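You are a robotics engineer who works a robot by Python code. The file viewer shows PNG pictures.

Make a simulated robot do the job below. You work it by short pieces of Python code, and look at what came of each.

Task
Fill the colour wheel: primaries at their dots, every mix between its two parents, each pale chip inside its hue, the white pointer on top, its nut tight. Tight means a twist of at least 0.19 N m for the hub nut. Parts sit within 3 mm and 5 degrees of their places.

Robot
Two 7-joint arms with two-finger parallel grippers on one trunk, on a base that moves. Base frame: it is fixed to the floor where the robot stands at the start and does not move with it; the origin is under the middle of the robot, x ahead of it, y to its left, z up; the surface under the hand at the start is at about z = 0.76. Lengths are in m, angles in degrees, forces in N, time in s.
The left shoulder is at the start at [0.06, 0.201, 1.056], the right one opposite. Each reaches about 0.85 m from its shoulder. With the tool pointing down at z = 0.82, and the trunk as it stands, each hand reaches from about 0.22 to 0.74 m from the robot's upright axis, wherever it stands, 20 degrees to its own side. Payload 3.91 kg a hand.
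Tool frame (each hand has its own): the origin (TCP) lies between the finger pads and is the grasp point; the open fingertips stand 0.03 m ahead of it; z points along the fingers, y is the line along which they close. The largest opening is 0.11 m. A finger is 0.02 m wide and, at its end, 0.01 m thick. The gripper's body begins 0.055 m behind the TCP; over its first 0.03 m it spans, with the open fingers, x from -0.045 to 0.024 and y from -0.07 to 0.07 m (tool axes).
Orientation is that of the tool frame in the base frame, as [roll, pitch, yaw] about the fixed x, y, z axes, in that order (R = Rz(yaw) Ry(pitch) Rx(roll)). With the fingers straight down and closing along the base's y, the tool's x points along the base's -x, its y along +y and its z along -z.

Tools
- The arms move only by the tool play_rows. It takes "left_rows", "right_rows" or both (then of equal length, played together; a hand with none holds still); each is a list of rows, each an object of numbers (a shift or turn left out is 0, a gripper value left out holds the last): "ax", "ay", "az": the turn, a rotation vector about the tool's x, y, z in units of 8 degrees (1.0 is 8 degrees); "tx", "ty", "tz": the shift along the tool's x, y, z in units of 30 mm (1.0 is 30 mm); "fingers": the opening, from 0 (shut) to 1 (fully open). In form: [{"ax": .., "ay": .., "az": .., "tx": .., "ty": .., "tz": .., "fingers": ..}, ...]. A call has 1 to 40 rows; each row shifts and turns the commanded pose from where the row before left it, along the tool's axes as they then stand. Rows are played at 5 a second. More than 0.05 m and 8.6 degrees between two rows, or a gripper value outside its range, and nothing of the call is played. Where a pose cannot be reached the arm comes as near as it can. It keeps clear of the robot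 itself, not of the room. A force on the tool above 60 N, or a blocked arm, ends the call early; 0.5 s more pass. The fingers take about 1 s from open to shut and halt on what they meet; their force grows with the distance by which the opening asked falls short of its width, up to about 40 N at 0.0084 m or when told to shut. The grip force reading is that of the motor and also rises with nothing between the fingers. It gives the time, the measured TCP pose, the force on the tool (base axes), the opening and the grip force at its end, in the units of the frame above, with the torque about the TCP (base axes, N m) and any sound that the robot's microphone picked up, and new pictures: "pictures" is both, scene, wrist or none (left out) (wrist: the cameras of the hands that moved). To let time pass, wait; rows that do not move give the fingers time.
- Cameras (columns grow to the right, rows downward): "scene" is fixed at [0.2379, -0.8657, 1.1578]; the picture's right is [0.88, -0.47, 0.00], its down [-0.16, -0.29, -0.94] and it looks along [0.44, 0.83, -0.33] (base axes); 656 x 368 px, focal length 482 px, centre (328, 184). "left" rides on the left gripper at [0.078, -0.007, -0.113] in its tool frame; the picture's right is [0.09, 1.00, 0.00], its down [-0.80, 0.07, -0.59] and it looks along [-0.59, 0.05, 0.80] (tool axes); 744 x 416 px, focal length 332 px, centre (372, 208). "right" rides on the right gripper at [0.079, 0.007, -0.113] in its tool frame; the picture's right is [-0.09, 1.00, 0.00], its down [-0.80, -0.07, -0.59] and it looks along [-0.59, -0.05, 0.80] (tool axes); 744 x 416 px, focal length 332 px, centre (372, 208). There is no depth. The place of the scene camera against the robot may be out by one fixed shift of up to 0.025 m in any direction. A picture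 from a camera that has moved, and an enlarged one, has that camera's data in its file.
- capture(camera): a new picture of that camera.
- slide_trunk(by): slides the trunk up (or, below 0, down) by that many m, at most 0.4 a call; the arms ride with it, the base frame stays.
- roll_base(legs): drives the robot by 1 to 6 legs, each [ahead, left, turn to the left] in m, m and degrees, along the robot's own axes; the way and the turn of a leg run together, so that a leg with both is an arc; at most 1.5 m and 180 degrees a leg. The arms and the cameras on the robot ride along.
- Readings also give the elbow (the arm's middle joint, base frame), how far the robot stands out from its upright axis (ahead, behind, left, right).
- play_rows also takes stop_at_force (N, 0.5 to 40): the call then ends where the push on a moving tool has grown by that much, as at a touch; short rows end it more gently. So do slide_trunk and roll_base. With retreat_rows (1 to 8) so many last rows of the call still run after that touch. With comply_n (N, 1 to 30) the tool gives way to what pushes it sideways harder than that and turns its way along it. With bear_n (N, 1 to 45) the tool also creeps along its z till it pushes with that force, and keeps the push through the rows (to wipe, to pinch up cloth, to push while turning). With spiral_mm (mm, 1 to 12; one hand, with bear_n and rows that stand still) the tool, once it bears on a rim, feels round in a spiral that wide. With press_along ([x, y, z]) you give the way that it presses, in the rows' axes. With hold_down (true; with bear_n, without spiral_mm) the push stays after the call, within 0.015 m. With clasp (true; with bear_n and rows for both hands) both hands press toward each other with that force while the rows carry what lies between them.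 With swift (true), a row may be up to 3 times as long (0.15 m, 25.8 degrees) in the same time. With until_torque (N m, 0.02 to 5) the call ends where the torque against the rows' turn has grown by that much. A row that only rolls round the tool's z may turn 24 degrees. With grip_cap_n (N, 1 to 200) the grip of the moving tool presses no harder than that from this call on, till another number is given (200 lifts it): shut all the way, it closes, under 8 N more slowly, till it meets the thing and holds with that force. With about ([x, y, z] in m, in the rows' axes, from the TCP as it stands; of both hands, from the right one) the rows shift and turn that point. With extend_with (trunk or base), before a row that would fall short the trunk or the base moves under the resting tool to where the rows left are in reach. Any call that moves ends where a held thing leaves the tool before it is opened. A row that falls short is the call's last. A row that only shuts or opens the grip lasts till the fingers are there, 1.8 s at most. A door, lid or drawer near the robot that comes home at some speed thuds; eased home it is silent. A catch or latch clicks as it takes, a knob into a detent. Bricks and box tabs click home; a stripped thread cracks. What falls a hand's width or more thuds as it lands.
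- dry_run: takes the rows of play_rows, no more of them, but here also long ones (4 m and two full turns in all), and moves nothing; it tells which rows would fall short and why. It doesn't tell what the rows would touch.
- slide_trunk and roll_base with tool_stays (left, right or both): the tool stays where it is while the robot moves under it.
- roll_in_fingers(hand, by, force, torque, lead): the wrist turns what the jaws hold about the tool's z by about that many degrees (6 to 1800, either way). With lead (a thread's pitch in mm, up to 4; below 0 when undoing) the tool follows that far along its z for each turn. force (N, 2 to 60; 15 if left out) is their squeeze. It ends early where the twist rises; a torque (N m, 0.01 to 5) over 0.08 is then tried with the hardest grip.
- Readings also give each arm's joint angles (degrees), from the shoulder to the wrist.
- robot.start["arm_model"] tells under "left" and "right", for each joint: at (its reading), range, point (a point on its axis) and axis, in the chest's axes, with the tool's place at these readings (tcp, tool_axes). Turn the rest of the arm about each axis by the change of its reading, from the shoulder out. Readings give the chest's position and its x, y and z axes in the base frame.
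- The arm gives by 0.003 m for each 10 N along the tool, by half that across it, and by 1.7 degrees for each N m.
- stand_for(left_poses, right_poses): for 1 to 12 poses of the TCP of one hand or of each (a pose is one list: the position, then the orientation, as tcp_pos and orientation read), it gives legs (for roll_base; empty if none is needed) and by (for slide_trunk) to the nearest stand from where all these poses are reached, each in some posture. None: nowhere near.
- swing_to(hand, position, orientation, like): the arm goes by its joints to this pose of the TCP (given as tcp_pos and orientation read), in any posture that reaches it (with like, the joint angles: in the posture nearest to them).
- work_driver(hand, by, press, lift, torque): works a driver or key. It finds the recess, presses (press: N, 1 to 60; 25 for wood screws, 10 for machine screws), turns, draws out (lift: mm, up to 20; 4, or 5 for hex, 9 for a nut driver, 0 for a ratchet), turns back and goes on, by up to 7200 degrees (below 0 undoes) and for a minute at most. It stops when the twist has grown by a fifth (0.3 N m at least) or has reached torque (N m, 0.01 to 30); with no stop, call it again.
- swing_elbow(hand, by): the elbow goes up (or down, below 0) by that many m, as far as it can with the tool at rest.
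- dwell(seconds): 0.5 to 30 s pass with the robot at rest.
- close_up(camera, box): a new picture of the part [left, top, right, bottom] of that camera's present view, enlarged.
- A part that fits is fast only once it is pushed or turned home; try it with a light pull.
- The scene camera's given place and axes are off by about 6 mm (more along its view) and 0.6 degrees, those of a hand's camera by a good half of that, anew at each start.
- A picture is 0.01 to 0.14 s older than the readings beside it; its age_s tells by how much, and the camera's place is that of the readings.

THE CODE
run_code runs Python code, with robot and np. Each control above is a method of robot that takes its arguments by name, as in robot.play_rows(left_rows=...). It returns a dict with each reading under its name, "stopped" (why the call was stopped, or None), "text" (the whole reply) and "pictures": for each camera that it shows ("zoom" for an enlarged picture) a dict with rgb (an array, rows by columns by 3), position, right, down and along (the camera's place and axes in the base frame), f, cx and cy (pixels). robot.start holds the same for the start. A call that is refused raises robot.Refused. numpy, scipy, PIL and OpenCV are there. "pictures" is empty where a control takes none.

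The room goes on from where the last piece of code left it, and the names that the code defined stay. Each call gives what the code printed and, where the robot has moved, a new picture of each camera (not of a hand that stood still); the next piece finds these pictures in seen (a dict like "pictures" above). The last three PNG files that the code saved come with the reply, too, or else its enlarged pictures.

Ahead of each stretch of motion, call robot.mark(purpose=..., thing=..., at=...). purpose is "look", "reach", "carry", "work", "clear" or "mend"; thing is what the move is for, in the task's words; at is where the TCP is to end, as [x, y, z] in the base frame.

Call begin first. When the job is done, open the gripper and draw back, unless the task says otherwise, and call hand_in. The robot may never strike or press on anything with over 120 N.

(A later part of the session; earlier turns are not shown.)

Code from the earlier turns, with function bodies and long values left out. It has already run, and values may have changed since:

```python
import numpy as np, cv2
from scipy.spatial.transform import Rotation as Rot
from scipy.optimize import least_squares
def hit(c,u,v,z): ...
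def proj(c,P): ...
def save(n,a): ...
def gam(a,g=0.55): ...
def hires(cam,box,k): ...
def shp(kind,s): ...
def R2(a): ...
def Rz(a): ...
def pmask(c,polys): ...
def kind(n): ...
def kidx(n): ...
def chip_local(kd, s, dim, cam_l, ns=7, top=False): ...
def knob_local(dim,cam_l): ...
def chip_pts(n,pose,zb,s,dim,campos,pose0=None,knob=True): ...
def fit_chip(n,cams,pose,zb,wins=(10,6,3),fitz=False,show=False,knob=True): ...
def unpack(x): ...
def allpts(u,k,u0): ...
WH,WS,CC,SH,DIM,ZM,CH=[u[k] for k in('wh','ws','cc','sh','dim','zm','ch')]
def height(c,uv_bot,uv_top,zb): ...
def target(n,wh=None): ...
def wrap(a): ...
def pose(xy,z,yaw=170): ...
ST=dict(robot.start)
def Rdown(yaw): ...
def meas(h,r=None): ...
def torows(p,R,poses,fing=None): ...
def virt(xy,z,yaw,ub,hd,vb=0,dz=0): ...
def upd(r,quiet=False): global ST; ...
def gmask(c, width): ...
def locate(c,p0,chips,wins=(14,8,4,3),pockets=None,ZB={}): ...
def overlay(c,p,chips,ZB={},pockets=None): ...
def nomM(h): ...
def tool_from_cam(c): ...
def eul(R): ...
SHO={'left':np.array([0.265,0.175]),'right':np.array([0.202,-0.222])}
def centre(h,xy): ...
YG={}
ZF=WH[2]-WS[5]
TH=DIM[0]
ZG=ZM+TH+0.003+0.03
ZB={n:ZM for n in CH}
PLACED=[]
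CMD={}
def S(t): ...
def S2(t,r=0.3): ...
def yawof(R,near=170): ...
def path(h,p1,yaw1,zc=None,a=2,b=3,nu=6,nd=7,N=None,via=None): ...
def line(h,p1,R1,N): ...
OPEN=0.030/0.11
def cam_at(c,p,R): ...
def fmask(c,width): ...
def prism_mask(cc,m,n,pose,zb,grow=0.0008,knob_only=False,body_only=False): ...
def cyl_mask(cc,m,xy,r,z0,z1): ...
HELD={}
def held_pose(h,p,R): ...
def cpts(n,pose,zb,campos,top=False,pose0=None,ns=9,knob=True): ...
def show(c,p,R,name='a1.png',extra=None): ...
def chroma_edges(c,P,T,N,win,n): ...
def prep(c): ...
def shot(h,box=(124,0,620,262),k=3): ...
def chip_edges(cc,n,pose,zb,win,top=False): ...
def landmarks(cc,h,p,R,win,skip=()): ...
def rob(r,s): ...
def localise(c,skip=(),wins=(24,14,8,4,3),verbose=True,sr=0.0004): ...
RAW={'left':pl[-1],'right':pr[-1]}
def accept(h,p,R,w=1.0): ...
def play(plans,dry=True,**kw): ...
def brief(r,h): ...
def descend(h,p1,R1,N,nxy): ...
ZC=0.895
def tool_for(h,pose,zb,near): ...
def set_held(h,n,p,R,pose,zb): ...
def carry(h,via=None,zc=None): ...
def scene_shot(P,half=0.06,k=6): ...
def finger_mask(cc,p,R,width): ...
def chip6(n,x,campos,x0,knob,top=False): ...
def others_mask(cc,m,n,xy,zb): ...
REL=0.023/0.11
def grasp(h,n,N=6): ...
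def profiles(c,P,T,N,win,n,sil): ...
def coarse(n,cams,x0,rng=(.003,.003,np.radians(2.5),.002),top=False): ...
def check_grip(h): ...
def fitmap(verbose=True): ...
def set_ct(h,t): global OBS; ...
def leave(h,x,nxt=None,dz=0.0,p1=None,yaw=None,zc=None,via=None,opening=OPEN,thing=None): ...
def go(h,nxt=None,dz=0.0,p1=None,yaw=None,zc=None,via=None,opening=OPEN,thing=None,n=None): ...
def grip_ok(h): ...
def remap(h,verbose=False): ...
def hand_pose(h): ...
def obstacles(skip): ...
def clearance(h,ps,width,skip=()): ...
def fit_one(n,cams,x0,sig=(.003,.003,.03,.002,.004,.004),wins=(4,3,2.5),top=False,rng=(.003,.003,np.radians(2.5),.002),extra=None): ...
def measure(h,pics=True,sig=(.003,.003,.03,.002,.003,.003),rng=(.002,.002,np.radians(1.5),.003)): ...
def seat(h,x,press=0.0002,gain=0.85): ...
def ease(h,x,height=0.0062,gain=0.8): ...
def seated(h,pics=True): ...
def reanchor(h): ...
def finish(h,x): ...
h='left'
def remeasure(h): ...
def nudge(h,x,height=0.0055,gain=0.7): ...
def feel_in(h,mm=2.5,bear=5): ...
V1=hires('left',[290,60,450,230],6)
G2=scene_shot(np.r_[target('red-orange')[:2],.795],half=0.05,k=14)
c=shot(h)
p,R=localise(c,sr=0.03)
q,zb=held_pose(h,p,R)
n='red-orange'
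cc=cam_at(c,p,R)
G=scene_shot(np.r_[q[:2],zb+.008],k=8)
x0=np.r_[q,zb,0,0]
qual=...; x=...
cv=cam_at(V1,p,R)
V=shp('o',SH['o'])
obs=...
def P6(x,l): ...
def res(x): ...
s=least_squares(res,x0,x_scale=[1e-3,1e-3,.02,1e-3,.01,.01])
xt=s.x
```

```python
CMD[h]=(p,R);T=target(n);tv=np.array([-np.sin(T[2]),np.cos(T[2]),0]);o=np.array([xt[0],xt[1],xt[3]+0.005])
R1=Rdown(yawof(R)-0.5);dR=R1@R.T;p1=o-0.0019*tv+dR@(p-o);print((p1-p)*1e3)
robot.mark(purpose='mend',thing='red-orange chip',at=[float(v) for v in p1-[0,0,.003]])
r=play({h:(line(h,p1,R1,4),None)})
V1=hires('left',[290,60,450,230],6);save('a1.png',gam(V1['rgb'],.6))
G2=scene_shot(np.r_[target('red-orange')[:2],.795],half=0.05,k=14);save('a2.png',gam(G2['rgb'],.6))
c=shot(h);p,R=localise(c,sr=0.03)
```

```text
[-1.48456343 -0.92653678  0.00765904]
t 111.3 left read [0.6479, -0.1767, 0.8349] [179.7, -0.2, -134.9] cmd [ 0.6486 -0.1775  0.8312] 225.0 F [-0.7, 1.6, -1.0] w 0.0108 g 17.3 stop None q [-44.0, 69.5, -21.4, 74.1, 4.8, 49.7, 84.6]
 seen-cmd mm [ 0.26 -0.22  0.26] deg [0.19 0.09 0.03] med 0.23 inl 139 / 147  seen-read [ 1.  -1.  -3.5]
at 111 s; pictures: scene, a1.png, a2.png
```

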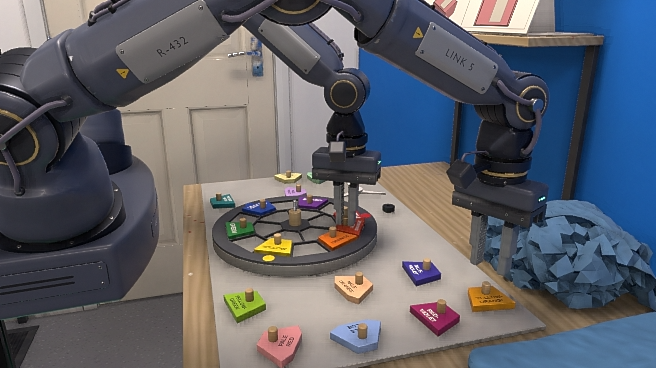

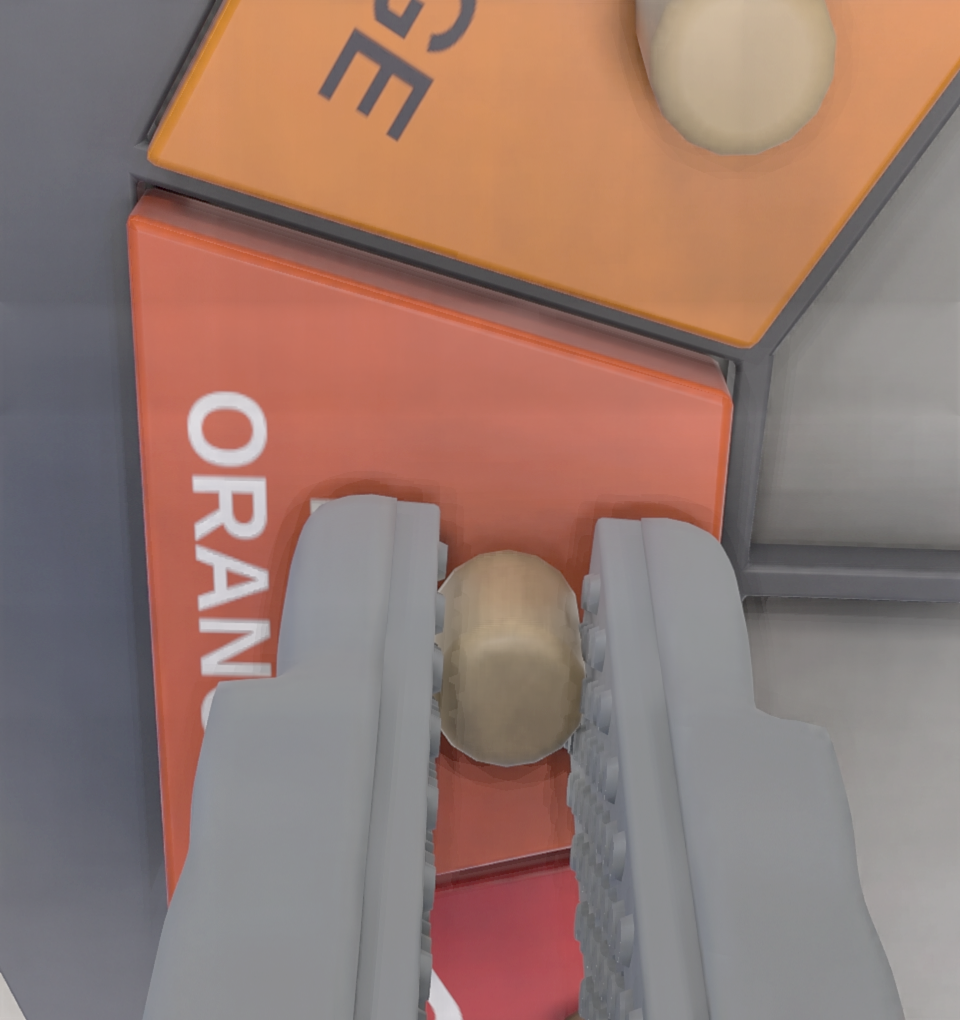

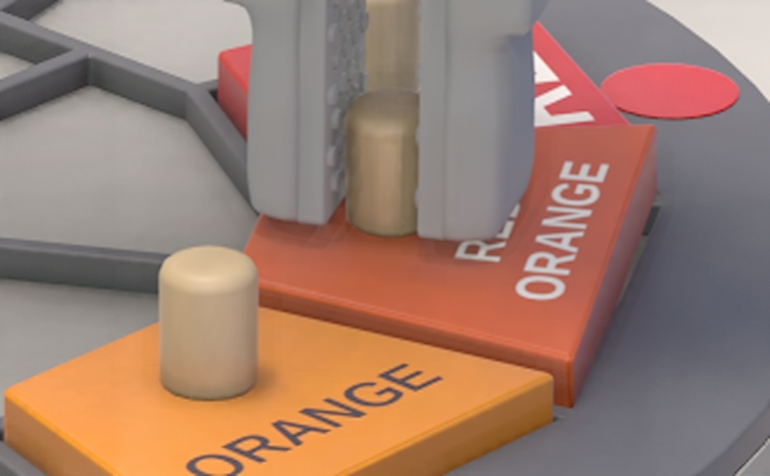

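```python
CMD[h]=(p,R)
robot.mark(purpose='clear',thing='red-orange chip',at=[float(v) for v in p])
r=upd(robot.play_rows(left_rows=[dict(fingers=REL)]),True);brief(r,h)
V1=hires('left',[290,60,450,230],6);save('a1.png',gam(V1['rgb'],.6))
G2=scene_shot(np.r_[target('red-orange')[:2],.795],half=0.05,k=14);save('a2.png',gam(G2['rgb'],.6))
```

```text
t 112.1 left read [0.6474, -0.1777, 0.8339] [-179.9, 0.0, -134.9] cmd [ 0.6489 -0.1777  0.8314] 225.1 F [0.5, -0.6, 0.1] w 0.0224 g 0.1 stop None q [-44.3, 69.4, -21.5, 74.4, 4.8, 49.1, 84.8]
at 112 s; pictures: scene, left, a1.png, a2.png
```

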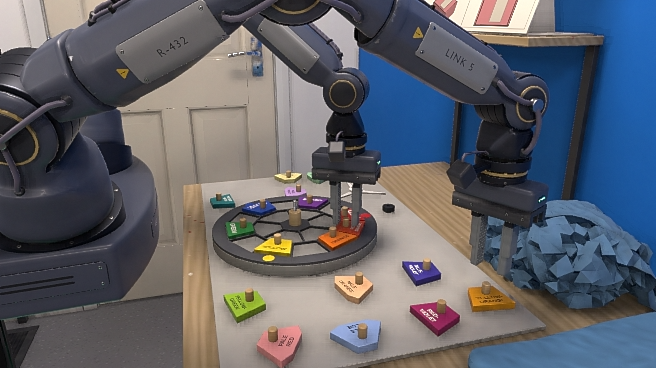

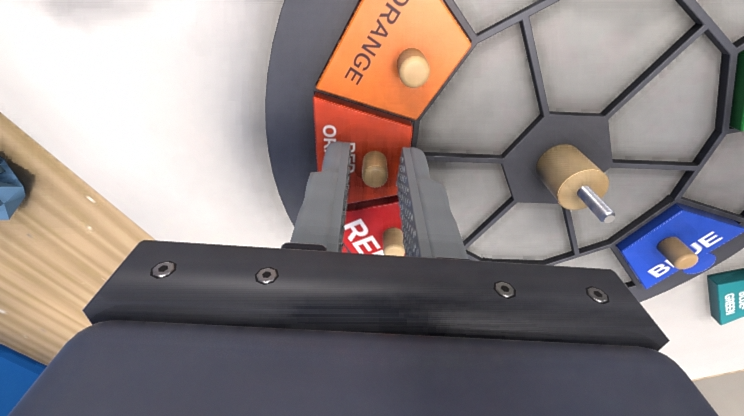

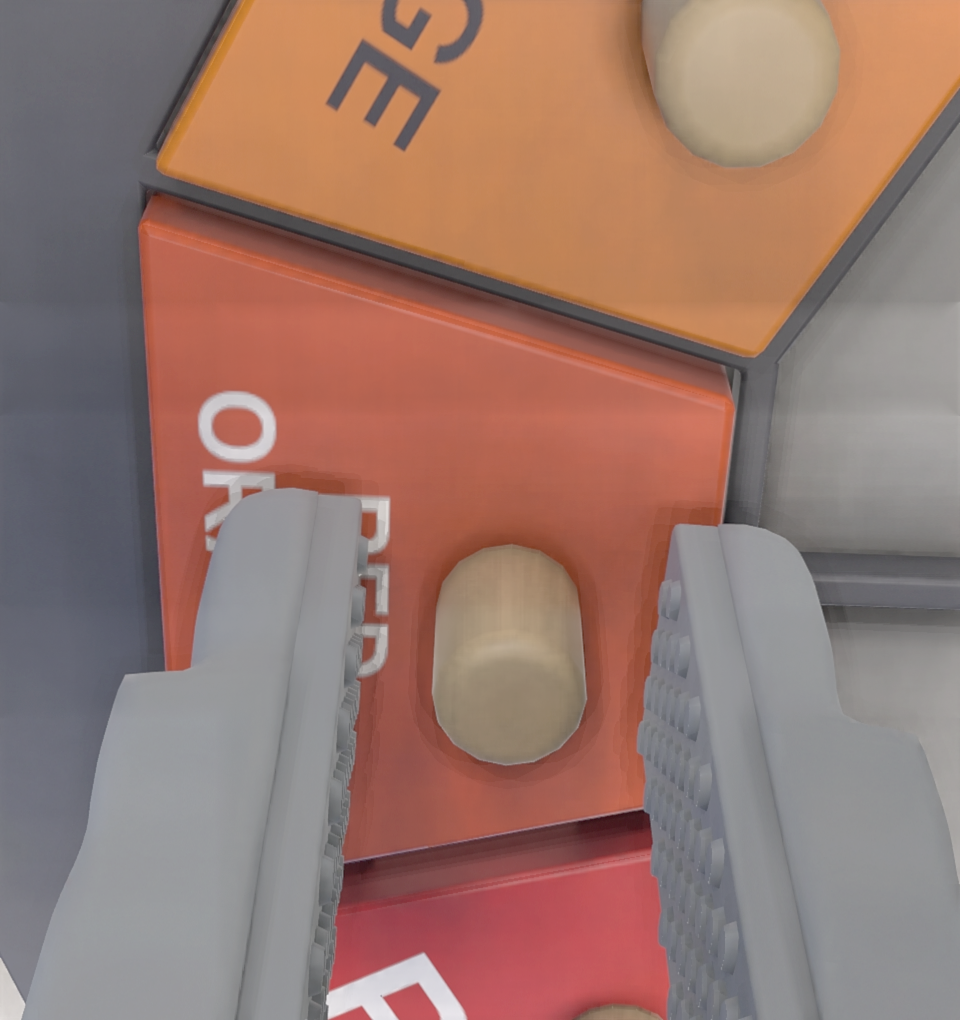

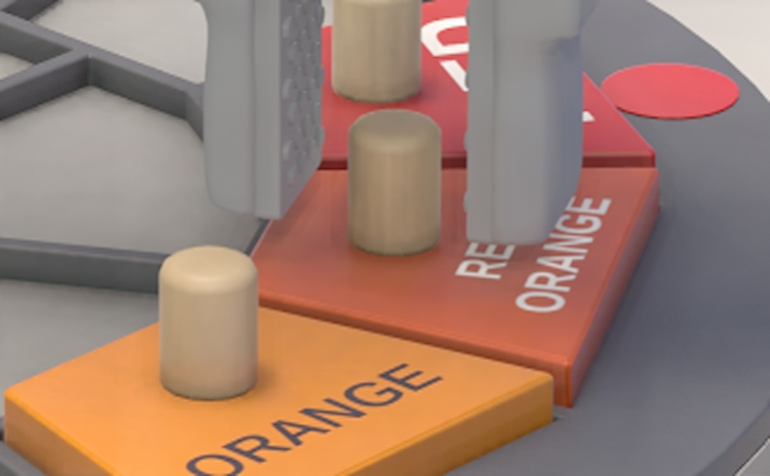

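```python
def settle_fit(h,n):
    c=shot(h);HELD.pop(h,None);p,R=localise(c,skip=(n,),sr=0.002);cc=cam_at(c,p,R);cc['mask']=c['gm'].copy();T=target(n)
    G=scene_shot(np.r_[T[:2],ZF+.008],k=8);G['mask']=finger_mask(G,p,R,ST[h+'_gripper_width']);others_mask(G,G['mask'],n,T[:2],ZF+.002)
    x,qual,pts=fit_one(n,[cc,G],np.r_[T,ZF,0,0],(.001,.001,.02,.001,.02,.02),top=True,rng=(.0012,.0012,np.radians(1.5),.001))
    print(n,((x[:2]-T[:2])*1e3).round(2),'yaw',wrap(np.degrees(x[2]-T[2])).round(2),'height',round((x[3]-ZF)*1e3,2),'tilt',np.degrees(x[4:]).round(2),qual)
    return x,p,R
x,p,R=settle_fit(h,'red-orange');CH['red-orange']=x[:3].copy();ZB['red-orange']=ZF;PLACED.append('red-orange')
CMD[h]=(p,R);RAW[h]=(RAW[h][0],R);reanchor(h);CMD[h]=(p,R);RAW[h]=(RAW[h][0],R)
HOV=0.014;ZE=0.0043;GRIP=35
def slant(h,xy):
    r=np.array(xy[:2])-SHO[h];r/=np.linalg.norm(r);t=np.array([-r[1],r[0]])*(1 if h=='left' else -1);return 0.19*(r+t)
def carry(h,via=None,zc=None):
    n=HELD[h][0];T=target(n);near=yawof(CMD[h][1])+wrap(np.degrees(T[2]-CH[n][2]));s=slant(h,T)
    p1,yaw=tool_for(h,T,ZF+HOV,near);pf=p1-[0,0,HOV];p1[:2]-=s*(HOV-ZE);ps=path(h,p1,yaw,zc or ZC,via=via);N=len(ps)
    ps=[(p-np.r_[s*np.clip(p[2]-p1[2],0,0.035)*S((i-2)/(N-9)),0],R) for i,(p,R) in enumerate(ps)]
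    g=clearance(h,ps,0.012);print('rows',len(ps),'gap',g);assert g[0]>0.002
    robot.mark(purpose='carry',thing=n+' chip',at=[float(v) for v in pf])
    r=play({h:(ps,None)});print(' aimed offset',(-s*(HOV-ZE)*1e3).round(2));return r
def seat(h,x):
    n=HELD[h][0];T=target(n);p,R=CMD[h];o=np.array([x[0],x[1],x[3]]);da=np.radians(wrap(np.degrees(T[2]-x[2])));H=x[3]-ZF;ps=[]
    for i,z in enumerate([H-.0012,H-.0012-(H-.0068)/3,H-.0012-2*(H-.0068)/3,.0056,.0044,.0033,.0016,0.0001]):
        f=min((H-z)/(H-ZE),(H-.0036)/(H-ZE));a=da*min(1,(i+1)/3)
        ps.append((np.r_[x[:2]+f*(T[:2]-x[:2]),ZF+z]+Rz(a)@(p-o),Rz(a)@R))
    return play({h:(ps,None)},stop_at_force=5)
def finish(h,x):
    r=seat(h,x);x,hh=seated(h)
    assert hh<0.0015,(r['stopped'],hh)
    if r['stopped']: CMD[h]=(np.r_[x[:2],x[3]]-CMD[h][1]@HELD[h][1],RAW[h][1]);reanchor(h)
    return x
def go(h,nxt=None,dz=0.0,p1=None,yaw=None,zc=None,via=None,opening=OPEN,thing=None,n=None):
    if nxt: p1=np.r_[CH[nxt][:2],ZG+dz];yaw=YG[nxt];thing=nxt+' chip'
    ps=path(h,p1,yaw,zc or 0.885,via=via);fg=[None]*len(ps)
    for i in range(4,len(ps)): fg[i]=REL+(opening-REL)*min(1,(i-3)/(1 if opening<0.3 else 4))
    g=clearance(h,ps,0.023);print('rows',len(ps),'gap',g);assert g[0]>0.0015
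    robot.mark(purpose='reach' if thing else 'clear',thing=thing or n+' chip',at=[float(v) for v in p1])
    if nxt and dz==0:
        r=play({h:(ps+[ps[-1]],fg+[0])},grip_cap_n=GRIP);assert r['stopped'] is None and 0.008<r[h+'_gripper_width']<0.0125
        set_held(h,nxt,*CMD[h],CH[nxt],ZM);return r
    return play({h:(ps,fg)})
r=go('left','blue-green');grip_ok('left')
r=carry('left');x,_,_=measure('left')
```

```text
seen-cmd mm [-0.26 -0.84  0.17] deg [-0.13 -0.18  0.02] med 0.32 inl 151 / 166  seen-read [ 1.2 -0.9 -2.3]
red-orange [-0.23 -0.58] yaw -0.26 height -0.02 tilt [0.13 0.13] [(0.14, 28, 32), (0.51, 17, 17)]
rows 31 gap (0.003, 'blue-green', 30)
t 121.0 left read [0.4987, 0.114, 0.8096] [-179.7, 0.4, 79.9] cmd [0.4982 0.115  0.8091] 80.0 F [0.0, -1.1, 2.1] w 0.0105 g 34.7 stop None q [-14.5, 39.5, -13.8, 136.0, -58.5, 12.7, -29.6]
 grip: in hand [ 0.18  0.75 43.78] yaw -0.21 [(0.15, 21, 22)]
rows 31 gap (0.0049, 'green', 30)
t 128.1 left read [0.5048, -0.0451, 0.8451] [-180.0, -0.1, -135.6] cmd [ 0.5055 -0.0478  0.8435] 224.2 F [0.2, 0.1, 0.0] w 0.0105 g 34.9 stop None q [-50.0, 48.3, -21.5, 120.2, -1.3, 24.7, 88.2]
 aimed offset [-2.6  -0.11]
 seen-cmd mm [-0.05  2.35 -0.83] deg [-0.22  0.06  0.15] med 0.2 inl 154 / 175  seen-read [ 0.6 -0.4 -2.4]
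 chip vs expected mm [ 0.15 -0.89  1.9 ] yaw 0.26 tilt [-0.1   0.12] [(0.6, 20, 29), (0.66, 29, 32)]
 chip vs pocket mm [-2.55  1.19] yaw 0.41 height over floor 15.07  in hand [0.7, 0.01, 41.88]
at 128 s; pictures: scene, left, a3.png, a1.png, a2.png
```

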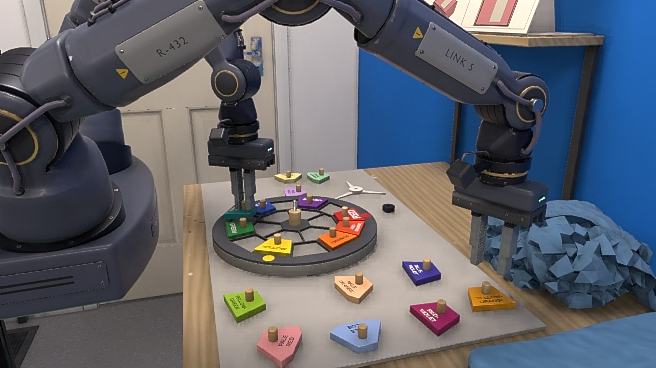

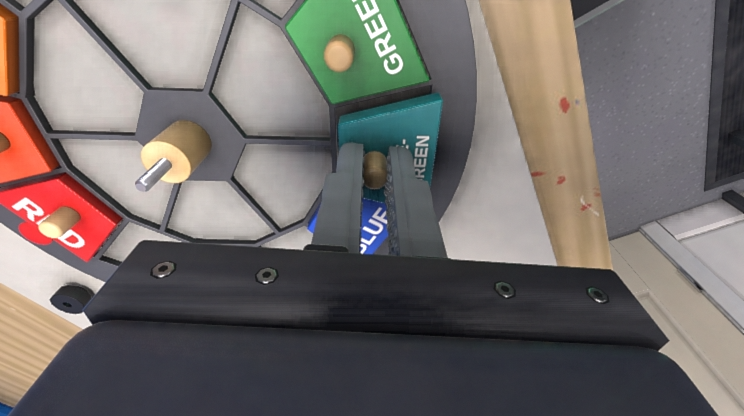

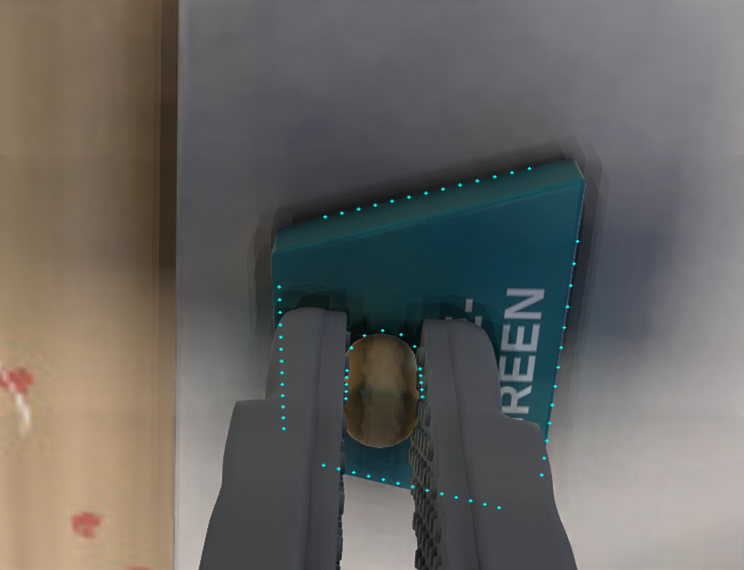

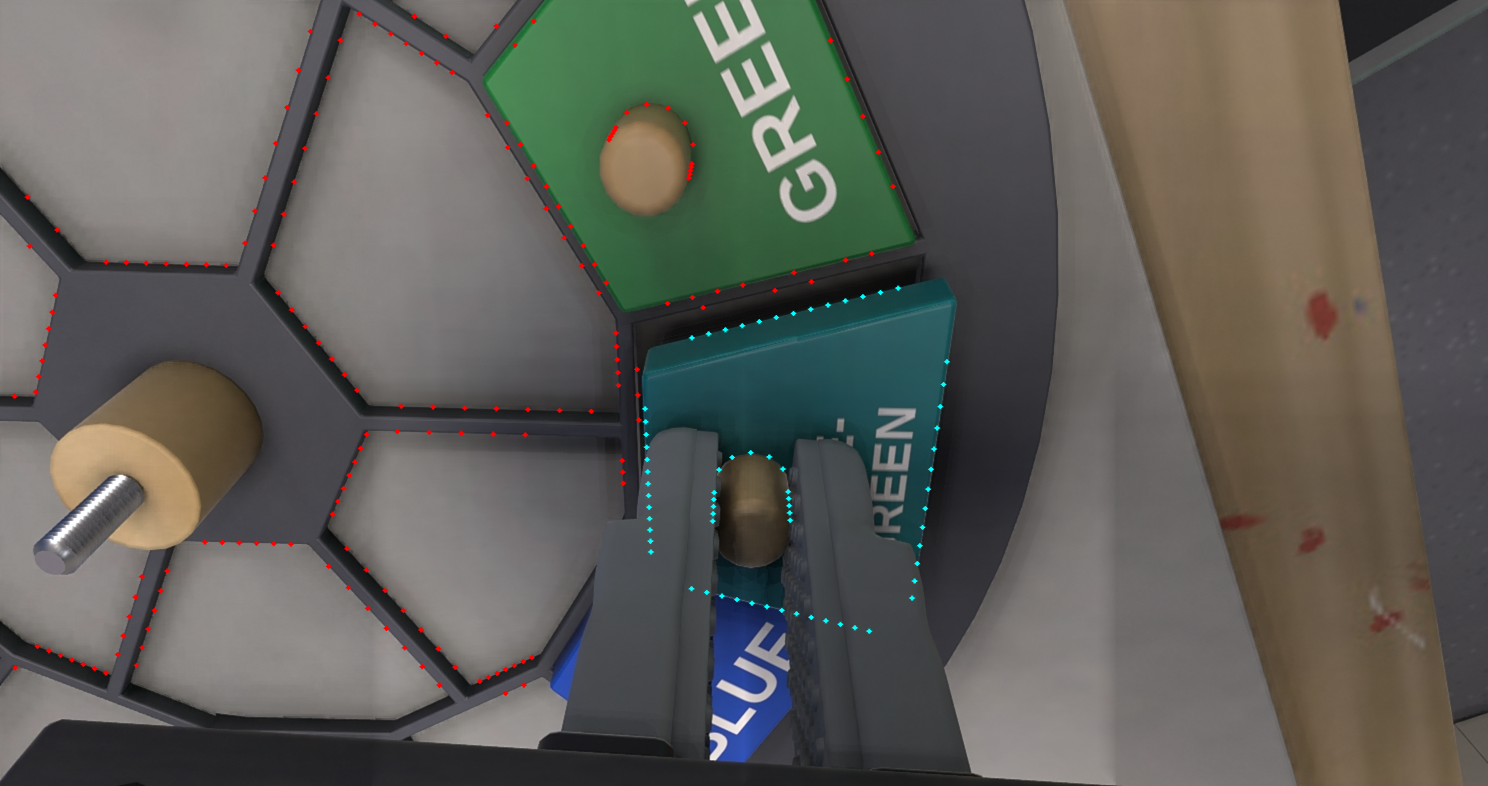

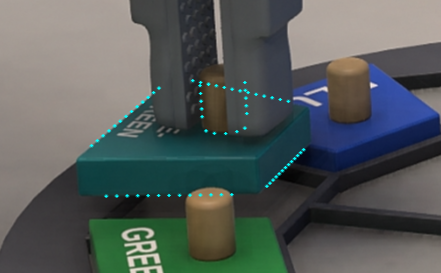

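```python
x=finish('left',x)
```

```text
t 130.3 left read [0.5091, -0.0474, 0.8347] [180.0, -0.1, -136.0] cmd [ 0.5097 -0.0478  0.8323] 224.0 F [-1.3, 0.2, 1.3] w 0.0105 g 34.5 stop stopped in row 8 (left hand): the force on the tool changed by as much as was asked; the commanded pose now lies on the row's line, as far along as the tool got q [-48.9, 50.4, -21.0, 119.3, -1.2, 23.6, 87.5]
   >> stopped in row 8 (left hand): the force on the tool changed by as much as was asked; the commanded pose now lies on the row's line, as far along as the tool got
 seen-cmd mm [-0.99  0.26 -0.11] deg [-0.06  0.12 -0.16] med 0.33 inl 119 / 137  seen-read [-0.3 -0.1 -2.6]
 seated: by hand pose [ 0.66 -0.89] 4.56 | by fit [ 0.77 -0.51] yaw -0.05 height 4.4 tilt [-0.07 -0.04] [(0.26, 15, 15), (0.24, 9, 11)]
Traceback (most recent call last):
  File "code56", line 2, in <module>
    x=finish('left',x)
  File "code55", line 28, in finish
    assert hh<0.0015,(r['stopped'],hh)
           ^^^^^^^^^
AssertionError: ("stopped in row 8 (left hand): the force on the tool changed by as much as was asked; the commanded pose now lies on the row's line, as far along as the tool got", np.float64(0.004558626241260022))
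at 130 s; pictures: scene, left, s_blue-green.png
```

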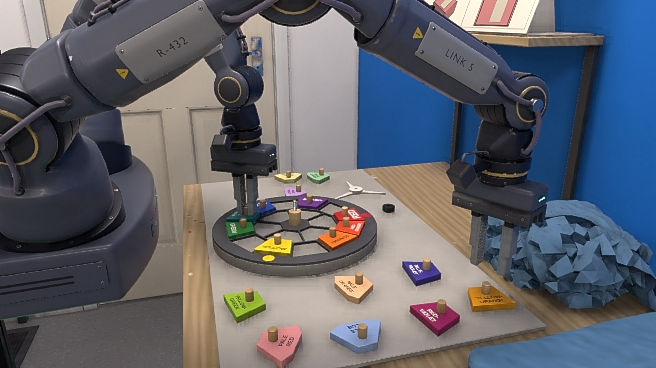

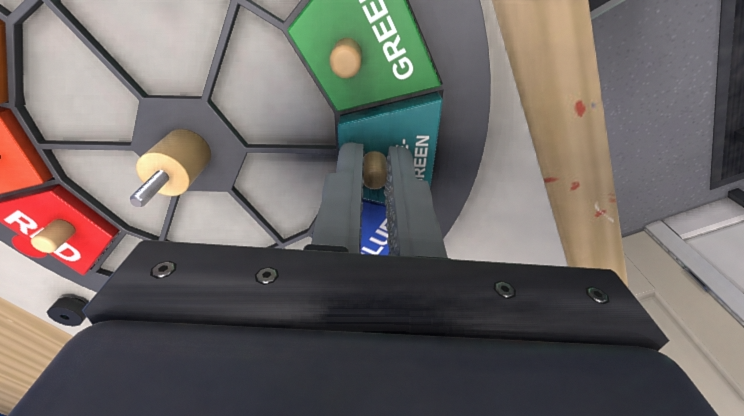

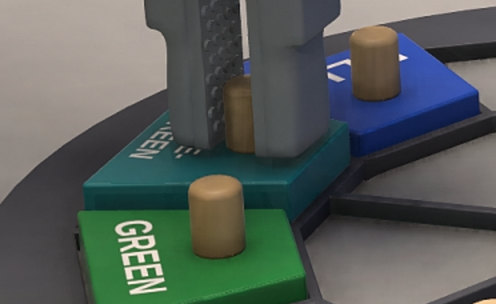

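```python
def slide_in(h,extra=0.0003):
    x=remeasure(h);n=HELD[h][0];T=target(n);p,R=CMD[h];d=T[:2]-x[:2];L=np.linalg.norm(d);d=d/L*(L+extra)
    ps=[(p+np.r_[d*f,-z],R) for f,z in((.25,.0006),(.5,.0009),(.75,.0011),(1,.0013),(1,.0015))]
    robot.mark(purpose='mend',thing=n+' chip',at=[float(v) for v in p+np.r_[T[:2]-x[:2],ZF-x[3]]])
    r=play({h:(ps,None)});return remeasure(h)
x=slide_in('left');V1=hires('left',[300,70,470,210],5);save('a1.png',gam(V1['rgb'],.6))
```

```text
seen-cmd mm [-0.99  0.26 -0.11] deg [-0.06  0.12 -0.16] med 0.34 inl 119 / 137  seen-read [-0.3 -0.1 -2.6]
 chip vs pocket mm [ 0.66 -0.89] yaw -0.15 height over floor 4.56
t 131.7 left read [0.5092, -0.0479, 0.8326] [180.0, -0.1, -136.0] cmd [ 0.5079 -0.0464  0.8306] 223.8 F [0.2, 0.2, -0.2] w 0.0105 g 34.8 stop None q [-48.8, 50.6, -21.0, 119.5, -1.2, 23.1, 87.4]
 seen-cmd mm [ 0.3  -0.03 -0.73] deg [-0.01  0.07 -0.  ] med 0.33 inl 118 / 138  seen-read [-1.   1.5 -2.7]
 chip vs pocket mm [0.07 0.21] yaw -0.15 height over floor 2.33
at 132 s; pictures: scene, a1.png
```

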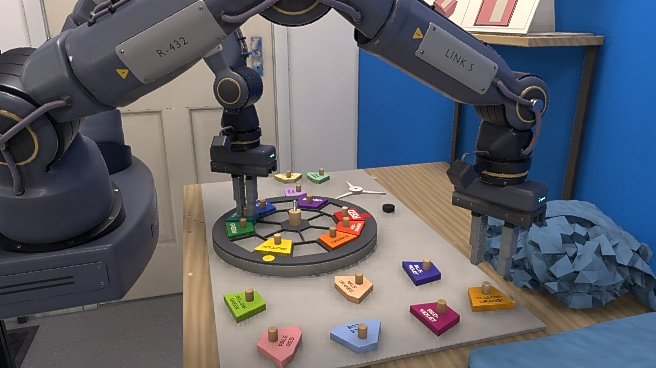

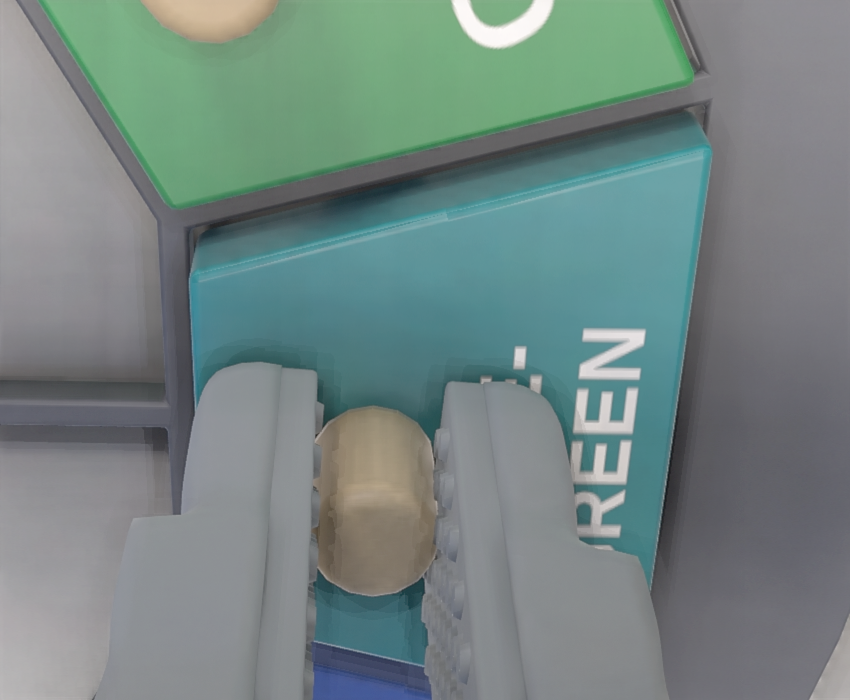

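```python
def last_down(h,x):
    p,R=CMD[h];d=x[3]-ZF-0.0003
    r=play({h:([(p-[0,0,d*f],R) for f in(.55,1)],None)});x,hh=seated(h);assert hh<0.0015
    p,R=CMD[h];RAW[h]=(RAW[h][0],Rdown(yawof(R)));CMD[h]=(np.r_[x[:2],x[3]]-R@HELD[h][1],R);reanchor(h);RAW[h]=(RAW[h][0],R)
    return x
x=last_down('left',x)
r=leave('left',x,'pale yellow',dz=0.045)
def grasp(h,n,N=6):
    p1=np.r_[CH[n][:2],ZG];robot.mark(purpose='reach',thing=n+' chip',at=[float(v) for v in p1])
    ps=descend(h,p1,Rdown(YG[n]),N,3)
    r=play({h:(ps+[ps[-1]],[None]*N+[0])},grip_cap_n=GRIP);assert r['stopped'] is None and 0.008<r[h+'_gripper_width']<0.0125
    set_held(h,n,*CMD[h],CH[n],ZM);return r
def check_grip(h):
    n=HELD[h][0];c=shot(h,(248,40,496,230),3);p,R=CMD[h];cc=cam_at(c,p,R);cc['mask']=c['gm']
    ex=lambda x:[((R.T@(np.array([x[0],x[1],x[3]])-p))[1])/0.0001]
    q=CH[n].copy();x0=np.r_[q,ZM,0,0];x,qual,pts=fit_one(n,[cc],x0,(.004,.004,.03,.001,.0005,.0005),rng=(.004,.004,np.radians(3),.002),extra=ex)
    set_held(h,n,p,R,x[:3],x[3]);print(' grip: in hand',(HELD[h][1]*1e3).round(2).tolist(),'yaw',np.degrees(x[2]-x0[2]).round(2),qual)
    HELD[h]=(n,HELD[h][1],HELD[h][2]);CMD[h]=(p+[0,0,ZM-x[3]],R)
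    return cc,pts[0]
BIAS={'left':0.00065,'right':0.00025}
def seat(h,x):
    n=HELD[h][0];T=target(n);p,R=CMD[h];o=np.array([x[0],x[1],x[3]]);da=np.radians(wrap(np.degrees(T[2]-x[2])));H=x[3]-ZF;ps=[]
    rr=T[:2]-SHO[h];rr/=np.linalg.norm(rr);aim=T[:2]-BIAS[h]*rr
    for i,z in enumerate([H-.0012,H-.0012-(H-.0068)/3,H-.0012-2*(H-.0068)/3,.0056,.0044,.0033,.0016,0.0001]):
        f=min((H-z)/(H-.0048),1);a=da*min(1,(i+1)/3)
        ps.append((np.r_[x[:2]+f*(aim-x[:2]),ZF+z]+Rz(a)@(p-o),Rz(a)@R))
    return play({h:(ps,None)},stop_at_force=5)
remap('right');r=grasp('right','yellow-orange',5);grip_ok('right')
r=carry('right');x,_,_=measure('right')
```

```text
t 132.3 left read [0.5082, -0.0472, 0.831] [180.0, -0.1, -136.0] cmd [ 0.5082 -0.0464  0.8279] 223.8 F [0.5, -0.1, -0.5] w 0.0105 g 35.1 stop None q [-48.6, 51.0, -20.9, 119.5, -1.2, 22.7, 87.4]
 seen-cmd mm [0.01 0.09 0.2 ] deg [-0.04  0.03 -0.  ] med 0.34 inl 116 / 133  seen-read [ 0.   0.9 -2.9]
 seated: by hand pose [0.07 0.27] 0.51 | by fit [0.21 0.67] yaw -0.05 height 0.27 tilt [-0.1  -0.03] [(0.32, 15, 15), (0.28, 10, 11)]
 opened 0.0222 [-0.4, 0.0, -0.2] None
rows 31 gap (0.0027, 'blue-green', 0)
t 140.2 left read [0.6936, 0.1853, 0.8565] [-179.7, 0.1, 80.1] cmd [0.6963 0.1873 0.8541] 80.0 F [0.4, -0.7, -0.5] w 0.0294 g 0.0 stop None q [15.0, 39.7, 8.0, 97.7, -35.9, 45.8, -73.9]
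 remap [-0.78 -1.64 -0.04]
t 142.8 right read [0.731, -0.4325, 0.811] [179.8, -0.3, -164.9] cmd [ 0.7309 -0.4383  0.8091] 195.0 F [-0.6, -0.1, 0.5] w 0.0104 g 32.3 stop None q [15.6, 61.6, 4.3, 57.9, -27.4, 58.8, -23.6]
 grip: in hand [1.26, -0.03, 41.63] yaw -0.1 [(0.1, 32, 35)]
rows 16 gap (0.0038, 'yellow', 15)
t 146.9 right read [0.5579, -0.1997, 0.8443] [180.0, 0.0, -156.7] cmd [ 0.5572 -0.2037  0.8413] 203.5 F [0.8, -0.5, 0.2] w 0.0104 g 32.6 stop None q [-11.4, 41.4, 0.1, 114.2, -37.0, 34.1, 11.8]
 aimed offset [-1.92  1.76]
 seen-cmd mm [-0.03  1.75  1.96] deg [ 0.05 -0.07 -0.07] med 0.23 inl 186 / 203  seen-read [-0.7 -2.2 -1. ]
 chip vs expected mm [ 0.01 -0.   -0.22] yaw 0.15 tilt [-0.04  0.01] [(0.45, 30, 34), (0.34, 26, 35)]
 chip vs pocket mm [-1.89  3.55] yaw 0.08 height over floor 15.74  in hand [1.26, -0.04, 41.84]
at 147 s; pictures: scene, right, left, a3.png, a1.png, a2.png
```

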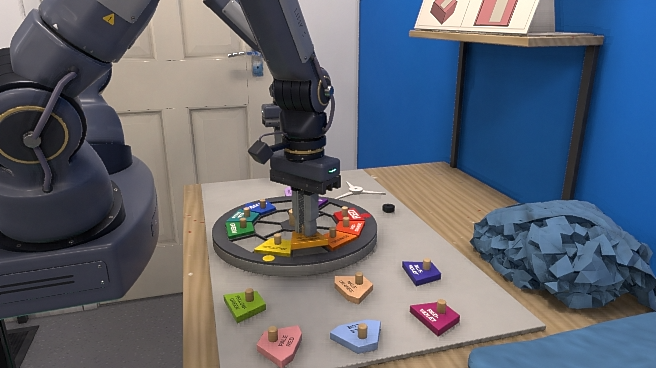

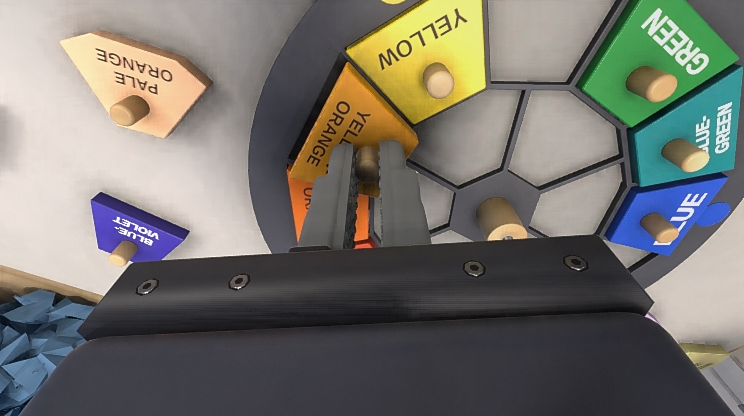

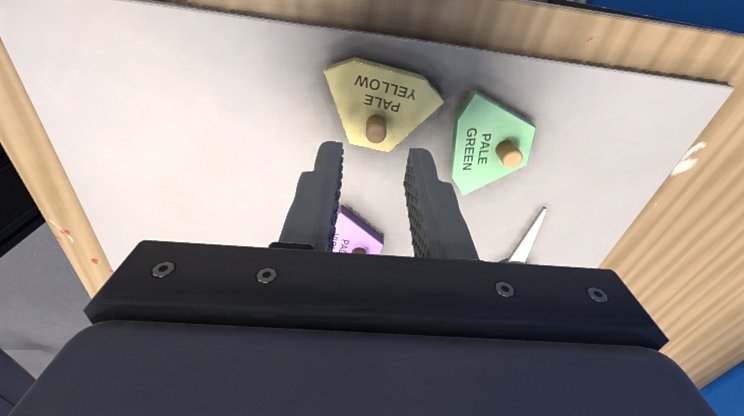

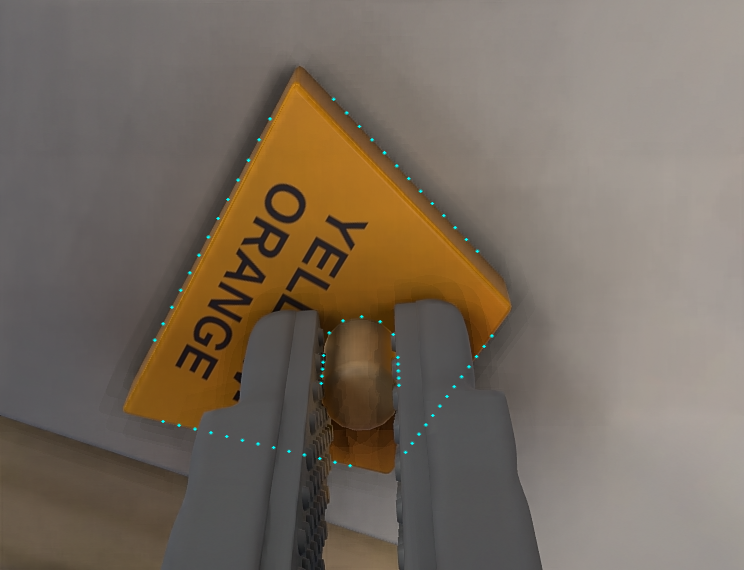

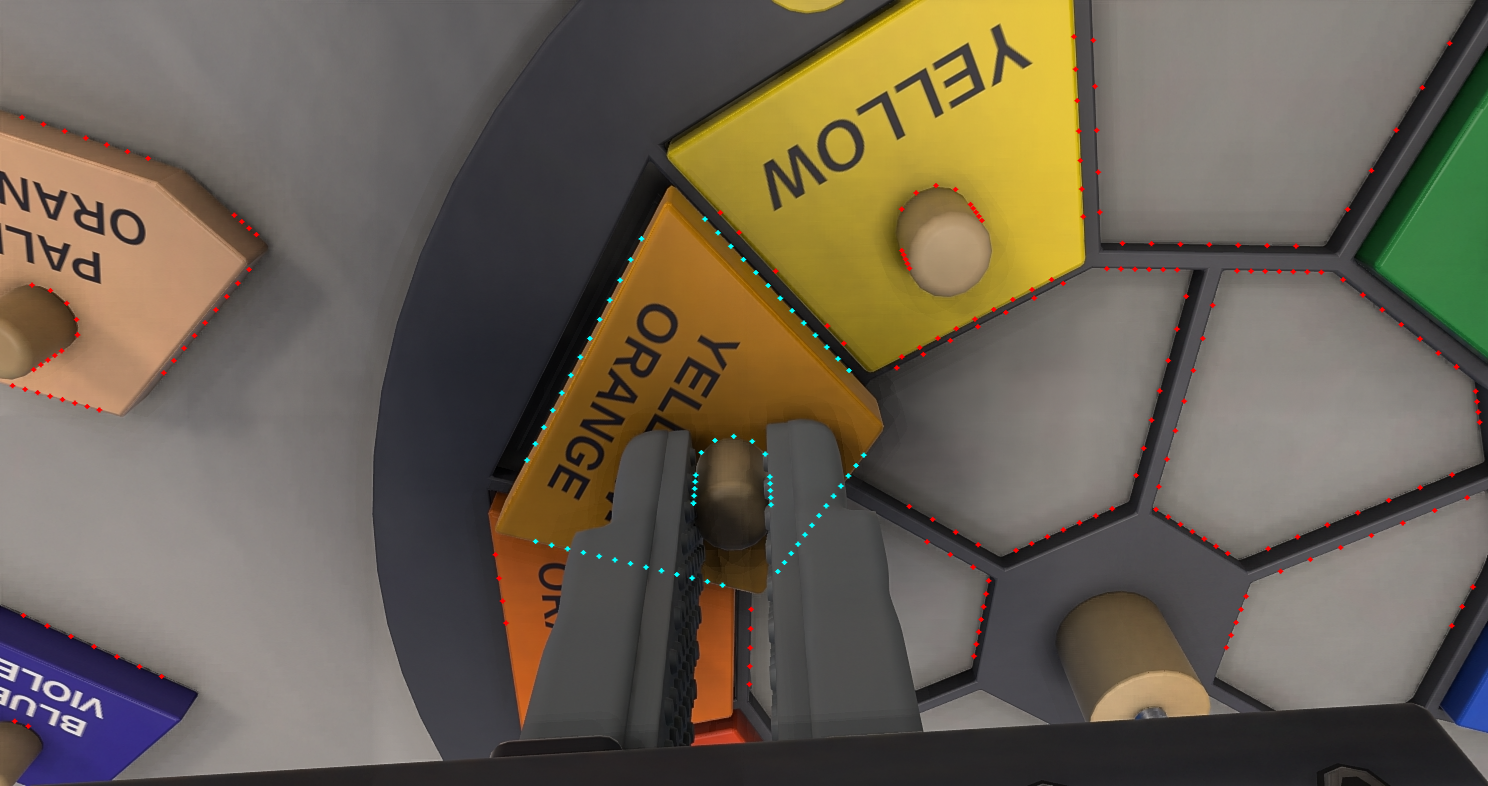

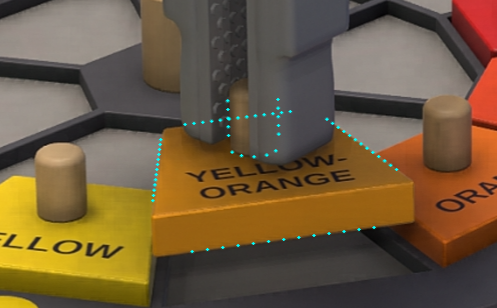

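```python
ZG+=0.0006
_cg=check_grip
def check_grip(h):
    keep=CMD[h];out=_cg(h);CMD[h]=keep;return out
def finish(h,x):
    r=seat(h,x);x,hh=seated(h)
    if hh>0.0015:
        print(' CAUGHT');x=slide_in(h);assert x[3]-ZF<0.0035,'still high'
        return last_down(h,x)
    if r['stopped']:
        p,R=CMD[h];R=RAW[h][1]=None if False else Rdown(yawof(R));CMD[h]=(np.r_[x[:2],x[3]]-R@HELD[h][1],R);RAW[h]=(RAW[h][0],R);reanchor(h)
    remap(h);return x
def finish(h,x):
    r=seat(h,x);x,hh=seated(h)
    if hh>0.0015:
        print(' CAUGHT');x=slide_in(h);assert x[3]-ZF<0.0035,'still high'
        return last_down(h,x)
    if r['stopped']:
        R=Rdown(yawof(CMD[h][1]));CMD[h]=(np.r_[x[:2],x[3]]-R@HELD[h][1],R);RAW[h]=(RAW[h][0],R);reanchor(h)
    remap(h);return x
x=finish('right',x)
r=leave('right',x,'yellow-green');grip_ok('right')
r=carry('right');x,_,_=measure('right')
```

```text
t 148.9 right read [0.5594, -0.2052, 0.8303] [180.0, 0.0, -156.7] cmd [ 0.5588 -0.2055  0.8276] 203.3 F [-0.3, 1.3, 1.1] w 0.0104 g 32.4 stop None q [-9.8, 43.5, 0.2, 113.9, -39.5, 32.4, 13.1]
 seen-cmd mm [-0.71 -0.53  0.47] deg [ 0.02 -0.1   0.07] med 0.33 inl 148 / 157  seen-read [-1.3 -0.8 -2.2]
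 seated: by hand pose [-0.89 -0.53] 0.57 | by fit [-0.51 -0.42] yaw -0.06 height 0.38 tilt [0.04 0.08] [(0.3, 7, 7), (0.09, 22, 23)]
 remap [ 0.1  -0.52  0.1 ]
 opened 0.0235 [-0.4, 0.3, -0.4] None
rows 11 gap (0.0023, 'yellow-orange', 0)
t 153.6 right read [0.4258, -0.2914, 0.8133] [179.7, 0.0, -154.7] cmd [ 0.425  -0.2928  0.8097] 205.0 F [0.1, 0.6, 0.3] w 0.0105 g 33.0 stop None q [-4.1, 34.1, -17.0, 137.5, -58.8, 11.9, 14.0]
 grip: in hand [-0.42, -0.19, 43.98] yaw -0.04 [(0.47, 38, 39)]
rows 11 gap (0.0045, 'green', 10)
t 156.1 right read [0.4851, -0.1398, 0.8449] [179.8, 0.3, -137.0] cmd [ 0.4842 -0.1401  0.8437] 222.9 F [0.3, 0.5, -0.4] w 0.0105 g 33.5 stop None q [-20.8, 40.5, 3.1, 127.0, -46.4, 28.3, 15.5]
 aimed offset [-2.28  1.27]
 seen-cmd mm [-1.31 -0.11 -0.84] deg [0.34 0.05 0.02] med 0.63 inl 108 / 135  seen-read [-2.2 -0.4 -2.1]
 chip vs expected mm [ 0.08  0.18 -0.36] yaw 0.26 tilt [0.27 0.36] [(0.71, 30, 40), (1.28, 14, 34)]
 chip vs pocket mm [-3.54  1.61] yaw 0.28 height over floor 12.81  in hand [-0.6, -0.11, 44.33]
at 156 s; pictures: scene, right, a3.png, a1.png, a2.png
```

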